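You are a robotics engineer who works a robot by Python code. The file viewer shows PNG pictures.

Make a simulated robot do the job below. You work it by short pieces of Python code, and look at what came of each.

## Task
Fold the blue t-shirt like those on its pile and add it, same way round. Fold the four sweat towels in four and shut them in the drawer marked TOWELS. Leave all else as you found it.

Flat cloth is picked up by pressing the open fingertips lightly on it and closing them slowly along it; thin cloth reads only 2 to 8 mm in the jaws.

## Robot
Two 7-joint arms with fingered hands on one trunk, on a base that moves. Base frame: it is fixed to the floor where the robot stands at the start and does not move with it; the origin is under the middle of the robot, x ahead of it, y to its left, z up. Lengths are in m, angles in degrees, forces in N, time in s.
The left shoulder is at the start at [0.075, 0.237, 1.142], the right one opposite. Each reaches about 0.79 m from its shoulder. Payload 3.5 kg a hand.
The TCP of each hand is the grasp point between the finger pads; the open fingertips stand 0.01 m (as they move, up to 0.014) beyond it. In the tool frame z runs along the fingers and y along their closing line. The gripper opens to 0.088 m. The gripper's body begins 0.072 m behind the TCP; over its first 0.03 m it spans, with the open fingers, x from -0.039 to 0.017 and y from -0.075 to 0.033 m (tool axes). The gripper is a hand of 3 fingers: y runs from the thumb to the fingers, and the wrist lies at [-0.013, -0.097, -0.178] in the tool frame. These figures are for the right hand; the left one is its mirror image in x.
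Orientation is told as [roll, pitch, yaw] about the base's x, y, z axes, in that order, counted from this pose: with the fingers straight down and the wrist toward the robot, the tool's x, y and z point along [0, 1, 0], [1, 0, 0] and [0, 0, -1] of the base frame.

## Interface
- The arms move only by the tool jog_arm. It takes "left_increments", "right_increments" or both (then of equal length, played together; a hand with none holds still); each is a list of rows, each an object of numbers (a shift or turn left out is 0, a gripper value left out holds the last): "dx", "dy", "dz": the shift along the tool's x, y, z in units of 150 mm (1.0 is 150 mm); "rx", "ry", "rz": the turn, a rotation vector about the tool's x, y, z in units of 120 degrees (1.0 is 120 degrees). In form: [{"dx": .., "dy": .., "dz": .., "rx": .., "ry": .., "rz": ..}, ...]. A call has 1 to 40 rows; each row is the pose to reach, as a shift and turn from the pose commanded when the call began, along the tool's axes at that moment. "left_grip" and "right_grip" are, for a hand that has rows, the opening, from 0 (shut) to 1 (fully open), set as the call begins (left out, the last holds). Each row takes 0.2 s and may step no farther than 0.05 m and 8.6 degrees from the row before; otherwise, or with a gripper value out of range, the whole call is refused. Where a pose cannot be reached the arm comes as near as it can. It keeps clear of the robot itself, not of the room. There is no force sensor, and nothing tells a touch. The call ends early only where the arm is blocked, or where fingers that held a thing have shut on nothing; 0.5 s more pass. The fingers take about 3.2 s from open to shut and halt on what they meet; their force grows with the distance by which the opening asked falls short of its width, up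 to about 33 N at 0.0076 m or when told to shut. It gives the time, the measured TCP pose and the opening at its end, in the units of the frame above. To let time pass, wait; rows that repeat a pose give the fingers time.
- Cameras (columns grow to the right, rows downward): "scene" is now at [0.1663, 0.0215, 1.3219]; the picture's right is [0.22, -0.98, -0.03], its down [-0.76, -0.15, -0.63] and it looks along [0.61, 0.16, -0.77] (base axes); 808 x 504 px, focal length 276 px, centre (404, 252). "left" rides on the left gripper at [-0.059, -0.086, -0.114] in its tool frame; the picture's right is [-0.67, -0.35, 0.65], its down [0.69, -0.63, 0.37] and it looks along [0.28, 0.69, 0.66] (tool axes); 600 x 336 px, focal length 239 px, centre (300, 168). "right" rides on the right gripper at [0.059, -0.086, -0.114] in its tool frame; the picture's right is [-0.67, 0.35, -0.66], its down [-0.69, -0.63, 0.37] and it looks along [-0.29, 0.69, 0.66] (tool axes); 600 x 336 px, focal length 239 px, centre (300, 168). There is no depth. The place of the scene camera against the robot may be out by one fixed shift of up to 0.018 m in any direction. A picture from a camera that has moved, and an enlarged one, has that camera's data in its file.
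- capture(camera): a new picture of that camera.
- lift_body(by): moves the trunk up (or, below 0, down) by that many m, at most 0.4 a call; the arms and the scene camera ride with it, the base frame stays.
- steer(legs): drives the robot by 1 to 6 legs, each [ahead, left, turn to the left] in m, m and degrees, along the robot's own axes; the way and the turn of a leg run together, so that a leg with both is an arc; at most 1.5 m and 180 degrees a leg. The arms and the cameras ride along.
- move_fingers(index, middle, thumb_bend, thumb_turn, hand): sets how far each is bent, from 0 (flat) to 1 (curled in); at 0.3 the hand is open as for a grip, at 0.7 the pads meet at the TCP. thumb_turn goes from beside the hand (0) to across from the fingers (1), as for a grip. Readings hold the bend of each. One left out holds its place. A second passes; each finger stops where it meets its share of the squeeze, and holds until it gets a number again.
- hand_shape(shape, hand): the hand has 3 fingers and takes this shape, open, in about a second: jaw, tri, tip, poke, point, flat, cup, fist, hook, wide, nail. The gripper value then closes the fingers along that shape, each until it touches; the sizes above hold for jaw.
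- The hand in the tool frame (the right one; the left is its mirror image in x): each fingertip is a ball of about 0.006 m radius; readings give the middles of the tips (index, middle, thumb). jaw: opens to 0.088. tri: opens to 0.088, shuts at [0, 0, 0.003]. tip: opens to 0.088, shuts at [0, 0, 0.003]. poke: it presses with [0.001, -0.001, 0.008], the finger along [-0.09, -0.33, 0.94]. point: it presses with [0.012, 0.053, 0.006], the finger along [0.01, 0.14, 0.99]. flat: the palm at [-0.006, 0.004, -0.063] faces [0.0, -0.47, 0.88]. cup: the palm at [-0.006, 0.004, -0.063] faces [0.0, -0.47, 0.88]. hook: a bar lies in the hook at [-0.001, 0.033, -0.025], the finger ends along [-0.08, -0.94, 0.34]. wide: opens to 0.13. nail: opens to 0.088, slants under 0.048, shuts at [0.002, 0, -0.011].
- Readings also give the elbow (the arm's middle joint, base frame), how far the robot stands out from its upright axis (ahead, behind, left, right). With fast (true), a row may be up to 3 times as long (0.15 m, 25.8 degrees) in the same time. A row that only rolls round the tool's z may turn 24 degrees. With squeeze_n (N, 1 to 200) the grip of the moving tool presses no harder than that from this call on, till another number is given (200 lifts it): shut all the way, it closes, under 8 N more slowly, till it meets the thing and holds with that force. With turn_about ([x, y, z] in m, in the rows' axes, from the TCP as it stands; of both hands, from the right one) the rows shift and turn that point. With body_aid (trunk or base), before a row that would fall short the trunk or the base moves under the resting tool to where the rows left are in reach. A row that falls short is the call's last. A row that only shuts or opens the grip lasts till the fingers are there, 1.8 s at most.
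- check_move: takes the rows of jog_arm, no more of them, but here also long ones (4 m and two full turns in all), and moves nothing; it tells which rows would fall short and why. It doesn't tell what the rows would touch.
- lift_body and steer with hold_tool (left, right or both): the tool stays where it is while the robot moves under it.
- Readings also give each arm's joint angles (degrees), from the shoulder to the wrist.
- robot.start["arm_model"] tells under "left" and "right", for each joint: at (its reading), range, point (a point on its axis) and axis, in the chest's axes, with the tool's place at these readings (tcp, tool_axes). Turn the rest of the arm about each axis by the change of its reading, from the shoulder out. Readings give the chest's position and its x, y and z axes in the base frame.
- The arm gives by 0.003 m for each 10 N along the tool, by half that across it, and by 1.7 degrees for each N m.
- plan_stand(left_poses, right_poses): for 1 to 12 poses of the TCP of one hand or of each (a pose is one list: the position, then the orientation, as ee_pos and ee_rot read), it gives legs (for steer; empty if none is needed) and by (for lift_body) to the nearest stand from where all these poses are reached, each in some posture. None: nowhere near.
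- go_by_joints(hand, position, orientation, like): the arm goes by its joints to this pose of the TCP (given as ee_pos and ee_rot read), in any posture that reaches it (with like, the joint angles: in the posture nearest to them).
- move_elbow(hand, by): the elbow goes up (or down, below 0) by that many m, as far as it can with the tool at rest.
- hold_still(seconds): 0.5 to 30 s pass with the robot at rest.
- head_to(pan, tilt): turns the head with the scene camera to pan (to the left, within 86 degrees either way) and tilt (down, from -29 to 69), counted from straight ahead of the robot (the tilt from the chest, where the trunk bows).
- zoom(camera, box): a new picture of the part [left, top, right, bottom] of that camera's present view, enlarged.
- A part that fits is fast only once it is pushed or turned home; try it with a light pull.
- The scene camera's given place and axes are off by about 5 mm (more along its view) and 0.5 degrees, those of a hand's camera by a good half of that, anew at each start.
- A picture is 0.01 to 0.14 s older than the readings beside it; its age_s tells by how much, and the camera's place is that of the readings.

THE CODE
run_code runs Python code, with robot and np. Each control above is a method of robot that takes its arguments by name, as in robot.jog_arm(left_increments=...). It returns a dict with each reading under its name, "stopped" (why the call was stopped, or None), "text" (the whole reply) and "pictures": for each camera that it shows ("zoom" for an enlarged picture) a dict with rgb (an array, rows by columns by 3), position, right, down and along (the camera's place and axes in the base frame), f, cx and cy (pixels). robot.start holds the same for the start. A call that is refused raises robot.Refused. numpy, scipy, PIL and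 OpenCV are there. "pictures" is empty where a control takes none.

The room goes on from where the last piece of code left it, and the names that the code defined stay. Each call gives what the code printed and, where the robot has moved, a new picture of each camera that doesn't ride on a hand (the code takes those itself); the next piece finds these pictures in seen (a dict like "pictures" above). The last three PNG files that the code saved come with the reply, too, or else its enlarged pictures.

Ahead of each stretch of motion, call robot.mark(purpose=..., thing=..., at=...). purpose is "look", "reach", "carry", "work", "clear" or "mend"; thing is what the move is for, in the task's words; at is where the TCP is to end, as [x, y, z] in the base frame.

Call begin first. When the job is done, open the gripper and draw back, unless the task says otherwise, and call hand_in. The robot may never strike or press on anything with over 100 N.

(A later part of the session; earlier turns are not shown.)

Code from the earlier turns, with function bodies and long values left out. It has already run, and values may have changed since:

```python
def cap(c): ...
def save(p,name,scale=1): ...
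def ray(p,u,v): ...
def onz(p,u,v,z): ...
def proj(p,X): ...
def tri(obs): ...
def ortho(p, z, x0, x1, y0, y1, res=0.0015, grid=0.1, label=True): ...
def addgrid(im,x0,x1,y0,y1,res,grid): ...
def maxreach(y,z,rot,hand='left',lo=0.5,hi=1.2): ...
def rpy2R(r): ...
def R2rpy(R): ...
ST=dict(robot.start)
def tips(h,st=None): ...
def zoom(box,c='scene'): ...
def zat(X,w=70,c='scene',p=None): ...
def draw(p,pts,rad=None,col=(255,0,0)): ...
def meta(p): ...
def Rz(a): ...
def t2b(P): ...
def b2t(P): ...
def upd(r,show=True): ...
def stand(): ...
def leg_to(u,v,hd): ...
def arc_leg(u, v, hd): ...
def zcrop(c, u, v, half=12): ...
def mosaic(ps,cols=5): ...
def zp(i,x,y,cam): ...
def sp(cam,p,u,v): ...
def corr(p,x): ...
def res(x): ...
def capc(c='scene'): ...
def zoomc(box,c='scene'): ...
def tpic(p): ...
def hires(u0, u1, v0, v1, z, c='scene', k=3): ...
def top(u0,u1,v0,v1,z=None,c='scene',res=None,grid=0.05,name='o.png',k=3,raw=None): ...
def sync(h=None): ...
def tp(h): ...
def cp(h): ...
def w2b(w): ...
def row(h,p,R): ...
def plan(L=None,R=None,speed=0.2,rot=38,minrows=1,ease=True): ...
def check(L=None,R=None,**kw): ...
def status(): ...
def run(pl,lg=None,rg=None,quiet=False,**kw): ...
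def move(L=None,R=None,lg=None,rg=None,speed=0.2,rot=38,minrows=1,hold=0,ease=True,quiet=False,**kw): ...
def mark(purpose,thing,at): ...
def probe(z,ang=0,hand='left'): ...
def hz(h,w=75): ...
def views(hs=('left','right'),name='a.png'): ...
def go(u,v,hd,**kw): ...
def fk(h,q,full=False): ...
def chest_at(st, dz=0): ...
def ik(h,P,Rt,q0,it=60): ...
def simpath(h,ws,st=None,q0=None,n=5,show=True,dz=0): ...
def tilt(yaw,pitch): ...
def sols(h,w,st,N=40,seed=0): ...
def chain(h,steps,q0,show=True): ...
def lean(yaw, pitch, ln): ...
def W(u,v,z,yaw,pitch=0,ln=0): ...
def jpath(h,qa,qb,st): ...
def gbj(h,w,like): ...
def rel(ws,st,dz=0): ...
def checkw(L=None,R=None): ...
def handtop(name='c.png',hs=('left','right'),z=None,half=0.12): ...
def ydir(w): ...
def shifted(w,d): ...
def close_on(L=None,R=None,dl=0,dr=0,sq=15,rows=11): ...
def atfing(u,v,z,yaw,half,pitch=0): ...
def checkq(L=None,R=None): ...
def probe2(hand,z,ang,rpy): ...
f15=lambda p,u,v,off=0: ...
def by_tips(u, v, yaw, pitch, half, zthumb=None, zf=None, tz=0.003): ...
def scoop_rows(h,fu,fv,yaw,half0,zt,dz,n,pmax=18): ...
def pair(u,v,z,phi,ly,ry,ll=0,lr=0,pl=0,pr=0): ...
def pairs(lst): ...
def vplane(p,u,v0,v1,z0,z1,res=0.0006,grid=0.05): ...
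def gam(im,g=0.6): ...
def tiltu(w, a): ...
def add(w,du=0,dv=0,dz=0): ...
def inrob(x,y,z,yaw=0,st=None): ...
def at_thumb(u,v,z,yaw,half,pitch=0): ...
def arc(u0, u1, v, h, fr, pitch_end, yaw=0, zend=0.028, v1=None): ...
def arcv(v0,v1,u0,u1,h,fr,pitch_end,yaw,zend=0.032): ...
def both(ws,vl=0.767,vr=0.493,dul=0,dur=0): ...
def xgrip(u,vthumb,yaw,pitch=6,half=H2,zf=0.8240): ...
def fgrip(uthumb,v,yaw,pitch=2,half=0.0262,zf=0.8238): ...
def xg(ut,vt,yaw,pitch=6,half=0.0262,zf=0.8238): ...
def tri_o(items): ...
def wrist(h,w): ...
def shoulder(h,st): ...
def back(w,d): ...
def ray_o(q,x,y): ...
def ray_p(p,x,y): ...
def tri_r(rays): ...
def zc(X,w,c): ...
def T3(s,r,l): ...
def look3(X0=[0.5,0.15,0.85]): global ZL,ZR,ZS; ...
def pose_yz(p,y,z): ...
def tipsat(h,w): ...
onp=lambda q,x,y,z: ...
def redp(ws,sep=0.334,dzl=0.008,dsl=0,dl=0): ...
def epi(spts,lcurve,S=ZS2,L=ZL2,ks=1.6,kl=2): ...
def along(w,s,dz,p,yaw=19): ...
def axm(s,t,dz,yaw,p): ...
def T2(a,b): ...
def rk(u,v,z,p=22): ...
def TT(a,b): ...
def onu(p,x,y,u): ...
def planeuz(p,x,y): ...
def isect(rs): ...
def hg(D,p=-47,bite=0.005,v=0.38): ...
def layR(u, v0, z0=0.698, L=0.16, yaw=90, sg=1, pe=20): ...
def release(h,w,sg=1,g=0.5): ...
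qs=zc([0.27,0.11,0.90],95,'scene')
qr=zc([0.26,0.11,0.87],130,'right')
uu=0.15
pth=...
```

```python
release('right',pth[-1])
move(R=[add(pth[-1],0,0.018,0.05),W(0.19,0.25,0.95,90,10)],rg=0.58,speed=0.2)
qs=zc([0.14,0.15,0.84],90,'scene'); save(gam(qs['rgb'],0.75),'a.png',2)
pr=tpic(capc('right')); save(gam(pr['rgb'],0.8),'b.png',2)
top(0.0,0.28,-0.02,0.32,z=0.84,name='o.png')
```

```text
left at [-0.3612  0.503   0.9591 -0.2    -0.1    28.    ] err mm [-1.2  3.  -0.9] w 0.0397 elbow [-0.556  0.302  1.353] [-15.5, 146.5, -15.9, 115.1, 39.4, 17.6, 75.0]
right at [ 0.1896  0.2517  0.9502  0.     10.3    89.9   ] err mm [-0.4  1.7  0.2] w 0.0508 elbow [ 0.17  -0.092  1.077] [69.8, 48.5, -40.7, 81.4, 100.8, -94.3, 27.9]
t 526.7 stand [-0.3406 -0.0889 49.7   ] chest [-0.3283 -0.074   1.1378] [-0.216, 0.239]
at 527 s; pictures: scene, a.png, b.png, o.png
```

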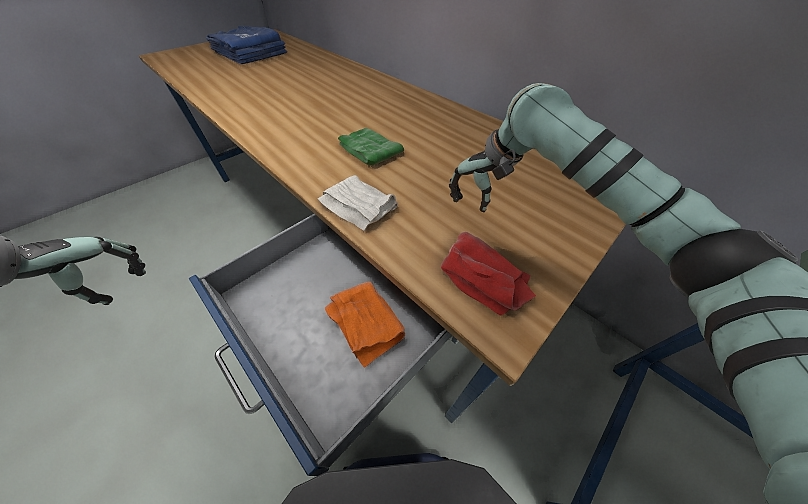

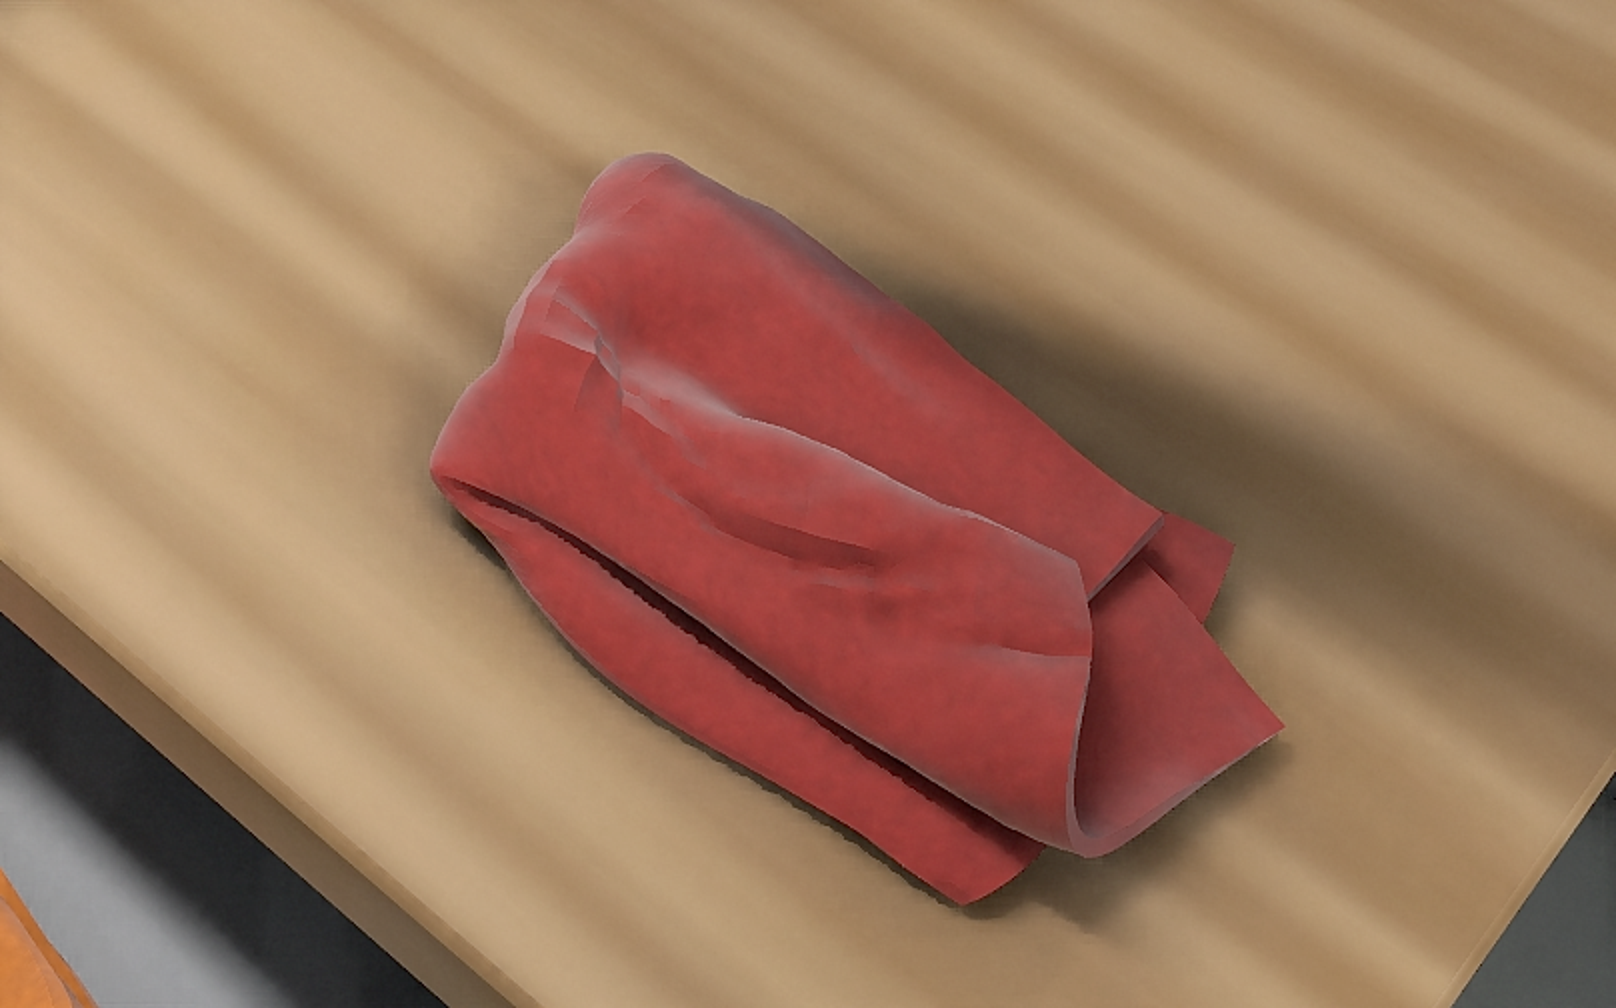

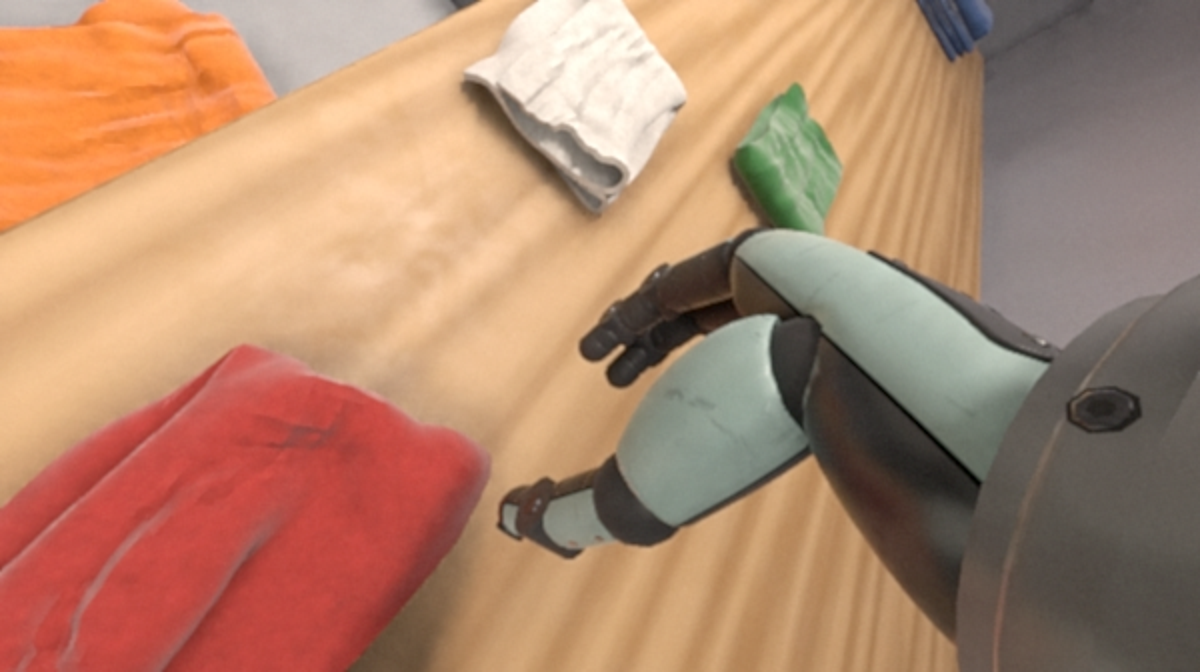

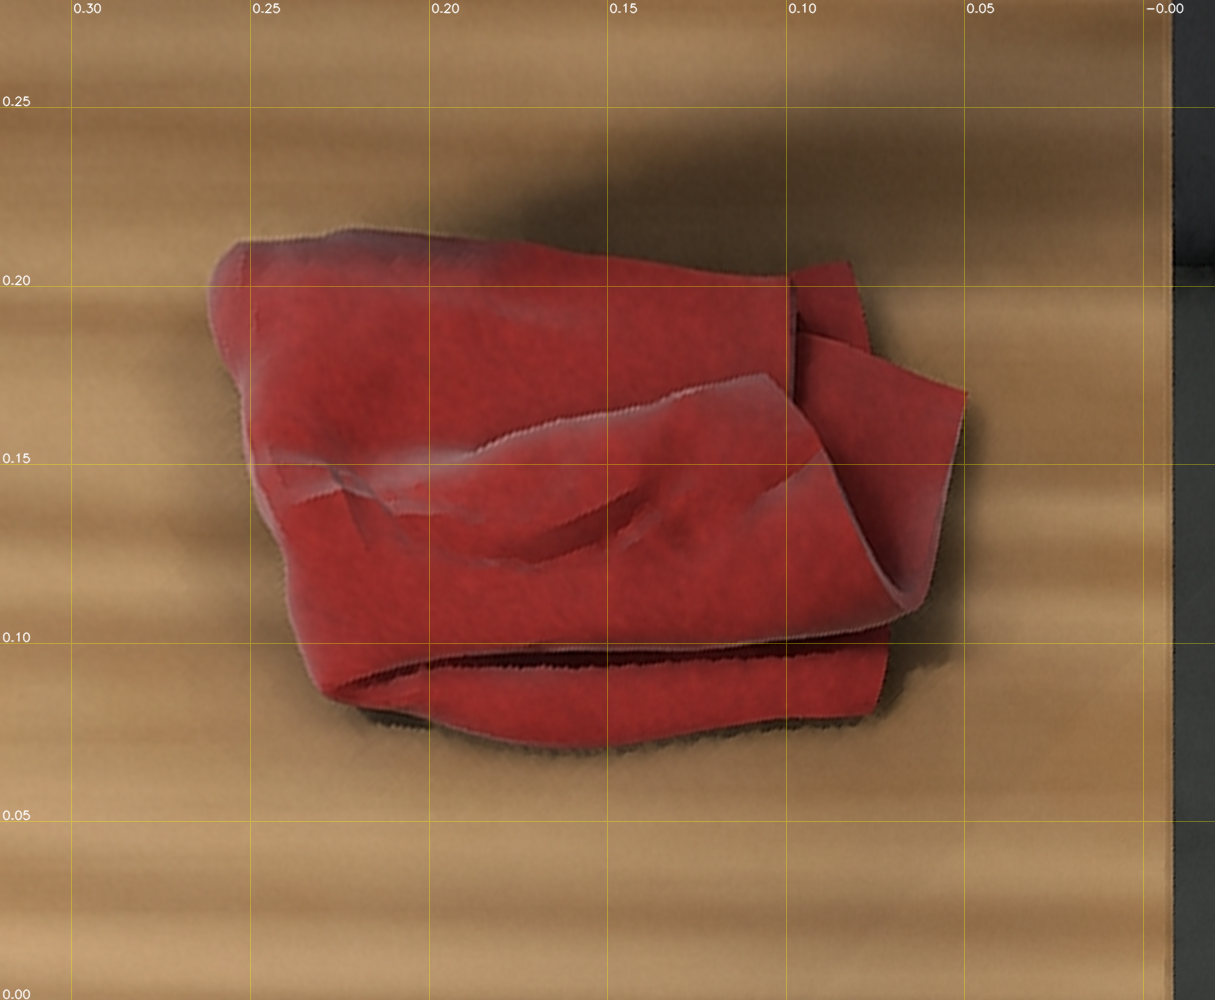

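```python
gR=xg(0.125,0.186,95,8.5,half=0.039)
cR=shifted(gR,-0.026)
check(R=[add(gR,0,0,0.03),gR,cR])
mark('mend','red sweat towel',gR)
move(R=[add(gR,0.004,0,0.045),gR],rg=0.76,speed=0.14)
print(b2t(tips('right')))
views(('right',),'a.png')
```

```text
6 rows: every row is in reach
left at [-0.362   0.5024  0.9593 -0.2    -0.1    28.    ] err mm [-2.   2.4 -0.7] w 0.0397 elbow [-0.555  0.303  1.353] [-16.0, 146.4, -15.5, 115.0, 39.4, 17.5, 75.0]
right at [ 0.1206  0.2277  0.8356 -0.2     8.6    94.9   ] err mm [-0.9  1.9  2.4] w 0.0676 elbow [ 0.151 -0.128  1.002] [53.5, 45.3, -42.6, 94.6, 84.5, -82.2, 26.6]
t 528.5 stand [-0.3406 -0.0889 49.7   ] chest [-0.3298 -0.0752  1.1385] [-0.216, 0.239]
[[0.1134 0.2653 0.8267]
 [0.1261 0.2662 0.8268]
 [0.1239 0.1883 0.8383]]
at 528 s; pictures: scene, a.png
```

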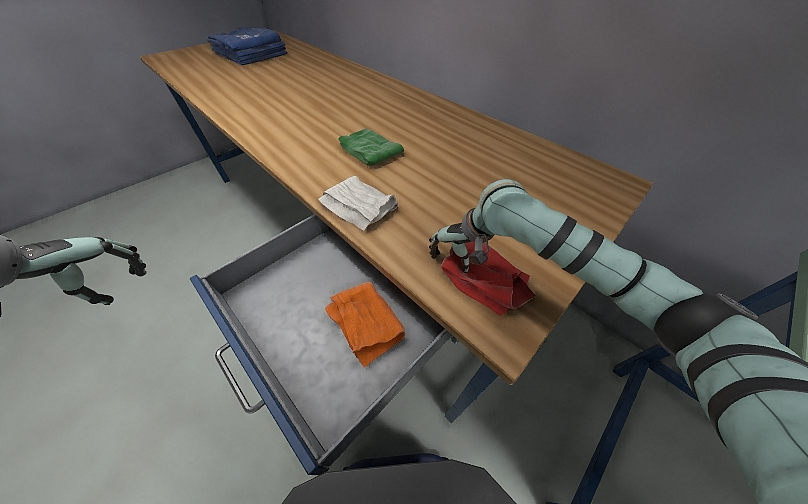

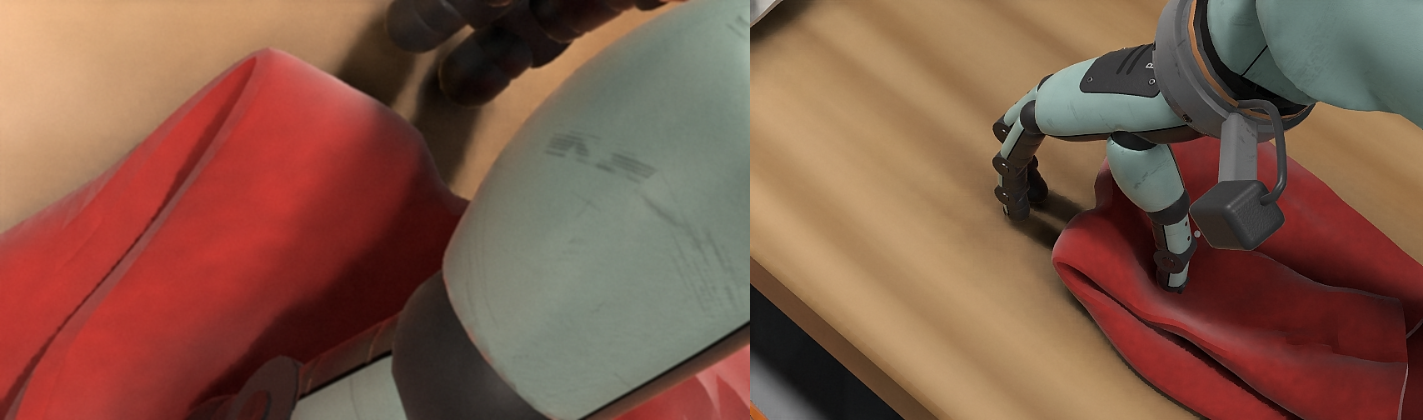

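```python
close_on(R=gR,dr=-0.026,rows=11)
print(ST['right_fingertips'])
v0=gam(zc([0.13,0.17,0.85],70,'scene')['rgb'],0.75); save(v0,'c.png',1.5)
move(R=[add(cR,0,-0.01,0.045),W(0.125,0.165,0.94,93,9),W(0.125,0.15,1.0,92,9)],speed=0.12)
print(ST['right_fingertips'])
qs=zc([0.13,0.13,0.91],95,'scene'); save(gam(qs['rgb'],0.65),'a.png',2)
pr=tpic(capc('right')); save(gam(pr['rgb'],0.75),'b.png',2)
```

```text
left at [-0.3618  0.503   0.959  -0.2    -0.1    28.    ] err mm [-1.8  3.  -1. ] w 0.0397 elbow [-0.555  0.303  1.353] [-16.0, 146.5, -15.5, 115.0, 39.4, 17.5, 75.0]
right at [ 0.1221  0.2033  0.8362 -0.1     8.8    94.9   ] err mm [-1.6  3.4  3. ] w 0.0112 elbow [ 0.157 -0.152  1.004] [50.7, 49.2, -41.7, 99.6, 85.4, -82.1, 27.4]
t 531.2 stand [-0.3406 -0.0889 49.7   ] chest [-0.3295 -0.0746  1.1384] [-0.216, 0.239]
[[0.006, 0.0064, 0.004], [-0.0092, 0.0079, 0.0043], [0.0007, -0.0223, 0.0024]]
left at [-0.3609  0.5028  0.9592 -0.2    -0.1    28.    ] err mm [-0.9  2.8 -0.8] w 0.0397 elbow [-0.555  0.303  1.353] [-15.6, 146.6, -15.8, 115.0, 39.4, 17.6, 75.0]
right at [ 0.1245  0.1515  0.9999  0.      9.     92.1   ] err mm [-0.5  1.5 -0.1] w 0.0019 elbow [ 0.19  -0.188  1.109] [63.6, 67.5, -36.2, 114.0, 111.1, -95.8, 43.3]
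t 534.2 stand [-0.3406 -0.0889 49.7   ] chest [-0.3283 -0.0746  1.1377] [-0.216, 0.239]
[[0.0067, 0.0016, 0.0032], [-0.0078, 0.0028, 0.004], [0.0006, -0.0193, 0.003]]
at 536 s; pictures: scene, c.png, a.png, b.png
```

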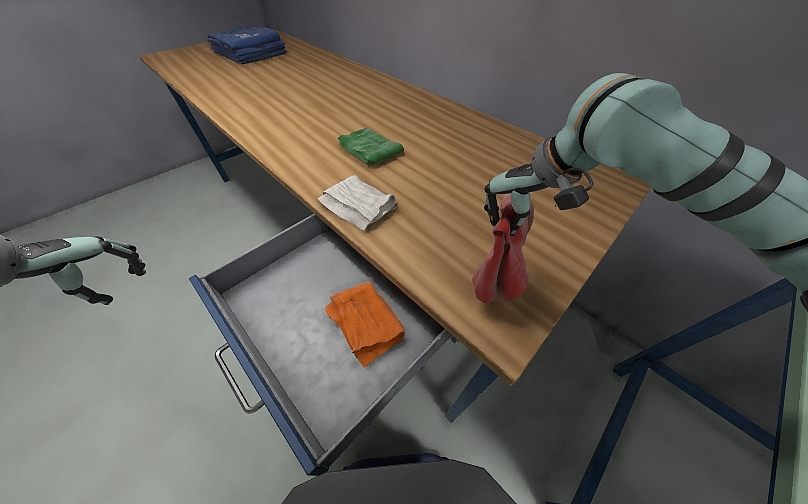

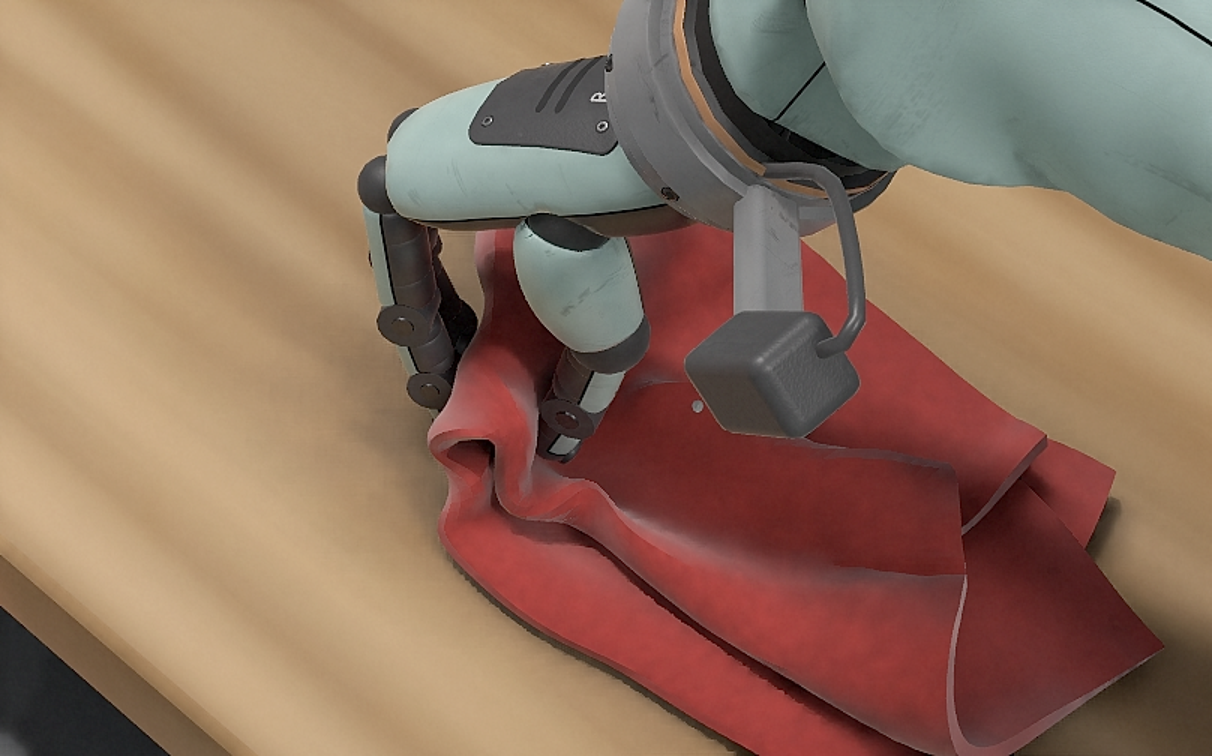

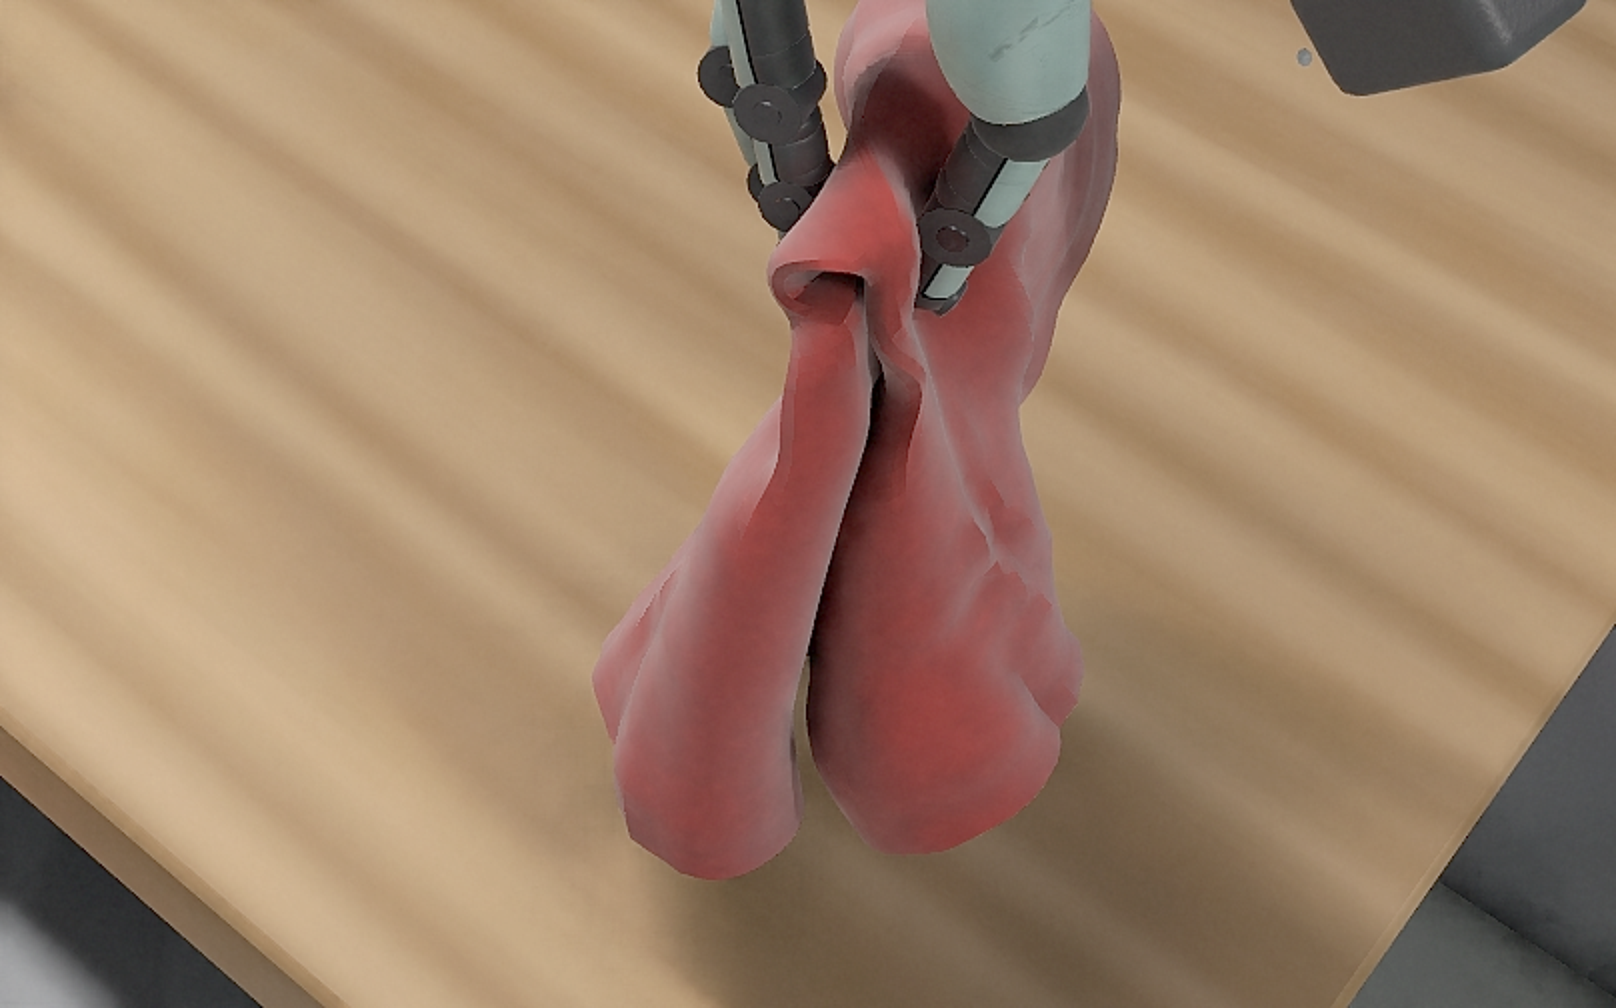

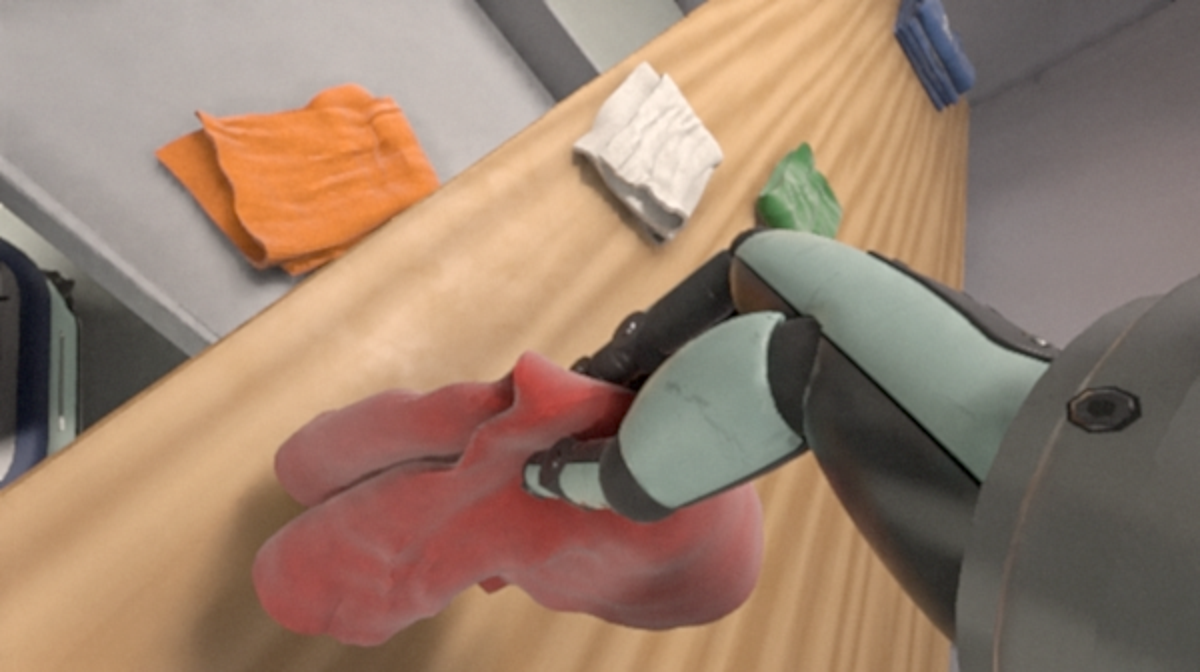

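```python
carry=[[0.03,0.165,1.015,5,9,98],[-0.12,0.19,1.0,10,9,108],[-0.182,0.215,0.935,12,9,113]]
layr=[[-0.188,0.228,0.875,12,11,113],[-0.198,0.25,0.83,12,13,113],[-0.216,0.29,0.78,12,16,113],[-0.233,0.325,0.738,12,18,113],[-0.243,0.345,0.716,12,18,113]]
ok=check(R=carry+layr)
if ok:
    mark('carry','red sweat towel',layr[-1])
    move(R=carry,speed=0.16)
    qs=zc([-0.18,0.2,0.85],130,'scene'); save(gam(qs['rgb'],0.7),'a.png',2)
    pr=tpic(capc('right')); save(gam(pr['rgb'],0.75),'b.png',2)
    pl=tpic(capc('left')); save(gam(pl['rgb'],0.75),'c.png',2)
```

```text
17 rows: every row is in reach
left at [-0.3614  0.5031  0.9591 -0.2    -0.1    28.    ] err mm [-1.4  3.1 -0.9] w 0.0397 elbow [-0.555  0.302  1.354] [-15.5, 146.6, -15.8, 115.1, 39.4, 17.6, 75.0]
right at [ -0.1832   0.2171   0.9352  12.1      9.2    112.7   ] err mm [-1.2  2.1  0.2] w 0.0 elbow [0.108 0.002 1.047] [74.8, 27.7, -58.7, 117.5, 95.6, -92.8, 68.0]
t 538.8 stand [-0.3406 -0.0889 49.7   ] chest [-0.3292 -0.0739  1.1378] [-0.216, 0.239]
at 540 s; pictures: scene, a.png, b.png, c.png
```

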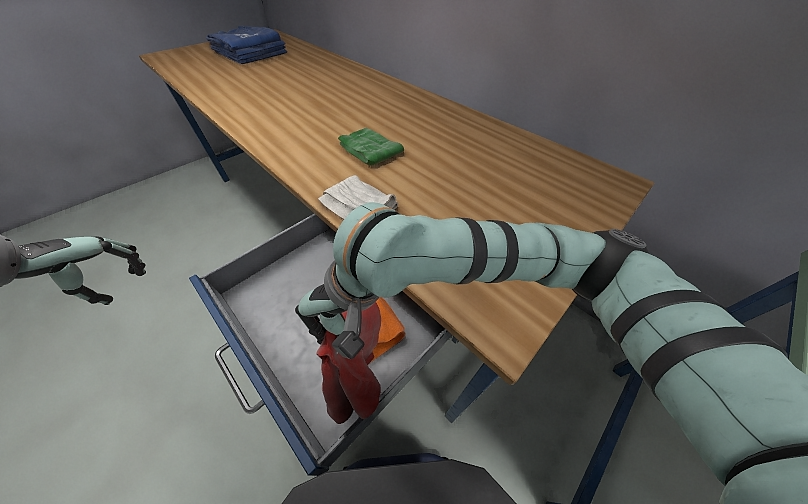

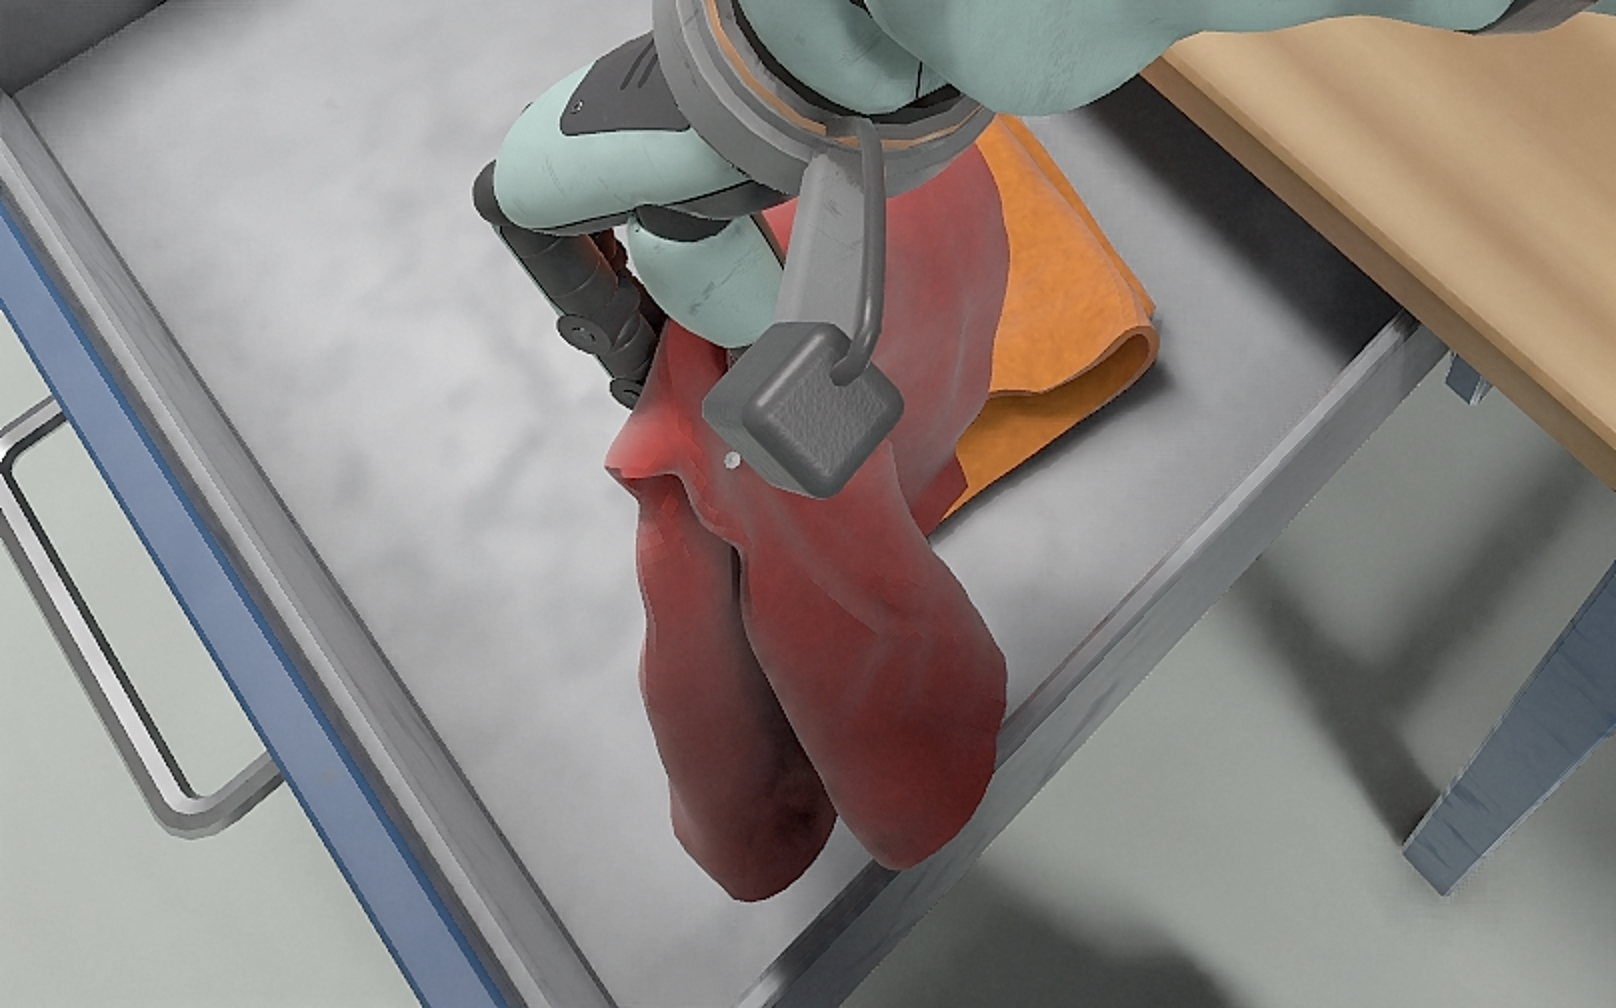

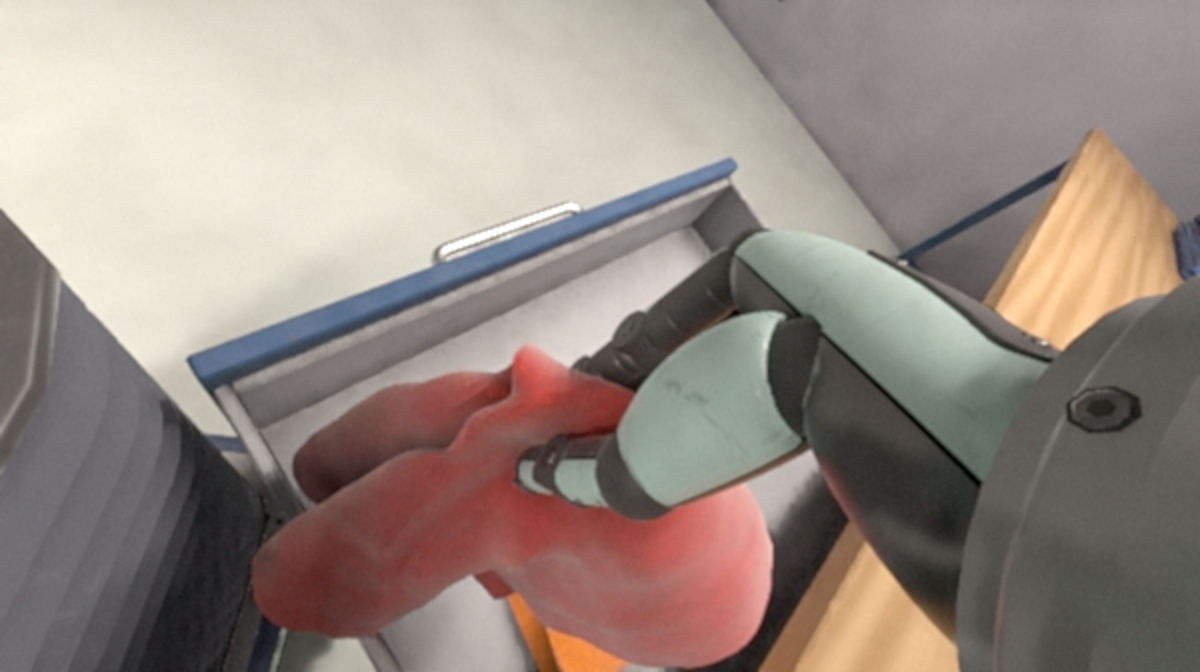

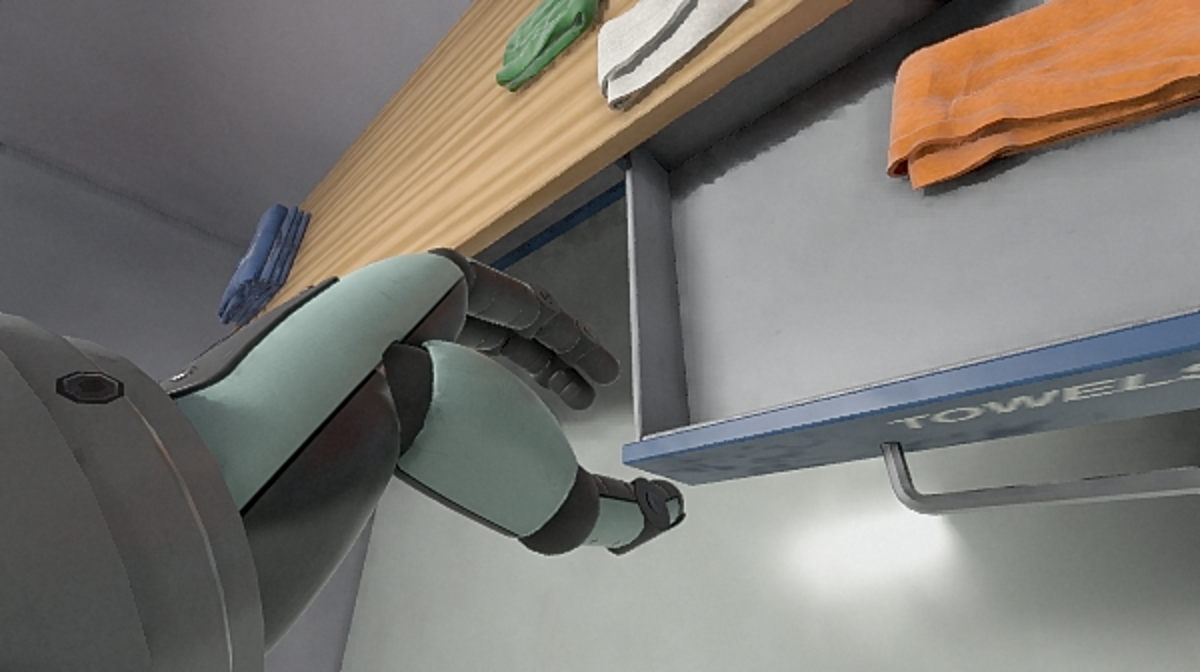

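```python
for nm,a_,b_ in [('top tube',(900,868),(255,590)),('bottom tube',(750,900),(298,470)),('corner',(967,492),(503,597))]:
    print(nm,tri_r([ray_p(qs,a_[0]/2,a_[1]/2),ray_p(pr,b_[0]/2,b_[1]/2)]),[onp(qs,*a_,z) for z in (0.78,0.82)])
print(onp(qs,990,130,0.91),pr['position'])
```

```text
top tube (array([-0.2069,  0.1239,  0.8486]), [0.0084, 0.0084]) [array([-0.2138,  0.138 ,  0.78  ]), array([-0.2145,  0.1309,  0.82  ])]
bottom tube (array([-0.2428,  0.1544,  0.7949]), [0.0051, 0.0051]) [array([-0.2475,  0.1607,  0.78  ]), array([-0.2458,  0.1519,  0.82  ])]
corner (array([-0.1379,  0.191 ,  0.8238]), [0.004, 0.004]) [array([-0.1343,  0.2018,  0.78  ]), array([-0.1409,  0.19  ,  0.82  ])]
[-0.0875  0.2326  0.91  ] [-0.1879  0.146   1.0708]
at 540 s; pictures: none, as the robot has not moved
```

```python
layr=[[-0.192,0.25,0.885,12,11,112],[-0.203,0.272,0.835,11,13,111],[-0.219,0.308,0.783,10,16,110],[-0.234,0.34,0.74,9,18,109],[-0.242,0.36,0.716,8,18,108]]
ok=check(R=layr)
if ok:
    move(R=layr,speed=0.1)
    qs=zc([-0.21,0.28,0.72],110,'scene'); save(gam(qs['rgb'],0.7),'a.png',2)
    pr=tpic(capc('right')); save(gam(pr['rgb'],0.75),'b.png',2)
    pl=tpic(capc('left')); save(gam(pl['rgb'],0.75),'c.png',2)
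```

```text
8 rows: every row is in reach
left at [-0.3613  0.5029  0.9592 -0.2    -0.1    28.    ] err mm [-1.3  2.9 -0.8] w 0.0397 elbow [-0.555  0.302  1.354] [-15.6, 146.7, -15.6, 115.2, 39.5, 17.4, 75.1]
right at [ -0.2431   0.3626   0.7158   8.2     18.3    107.9   ] err mm [-1.1  2.6 -0.2] w 0.0 elbow [-0.089  0.087  1.009] [76.8, -14.0, -78.3, 37.7, 87.1, -62.1, 29.8]
t 543.7 stand [-0.3406 -0.0889 49.7   ] chest [-0.3299 -0.0739  1.1379] [-0.216, 0.239]
at 544 s; pictures: scene, a.png, b.png, c.png
```

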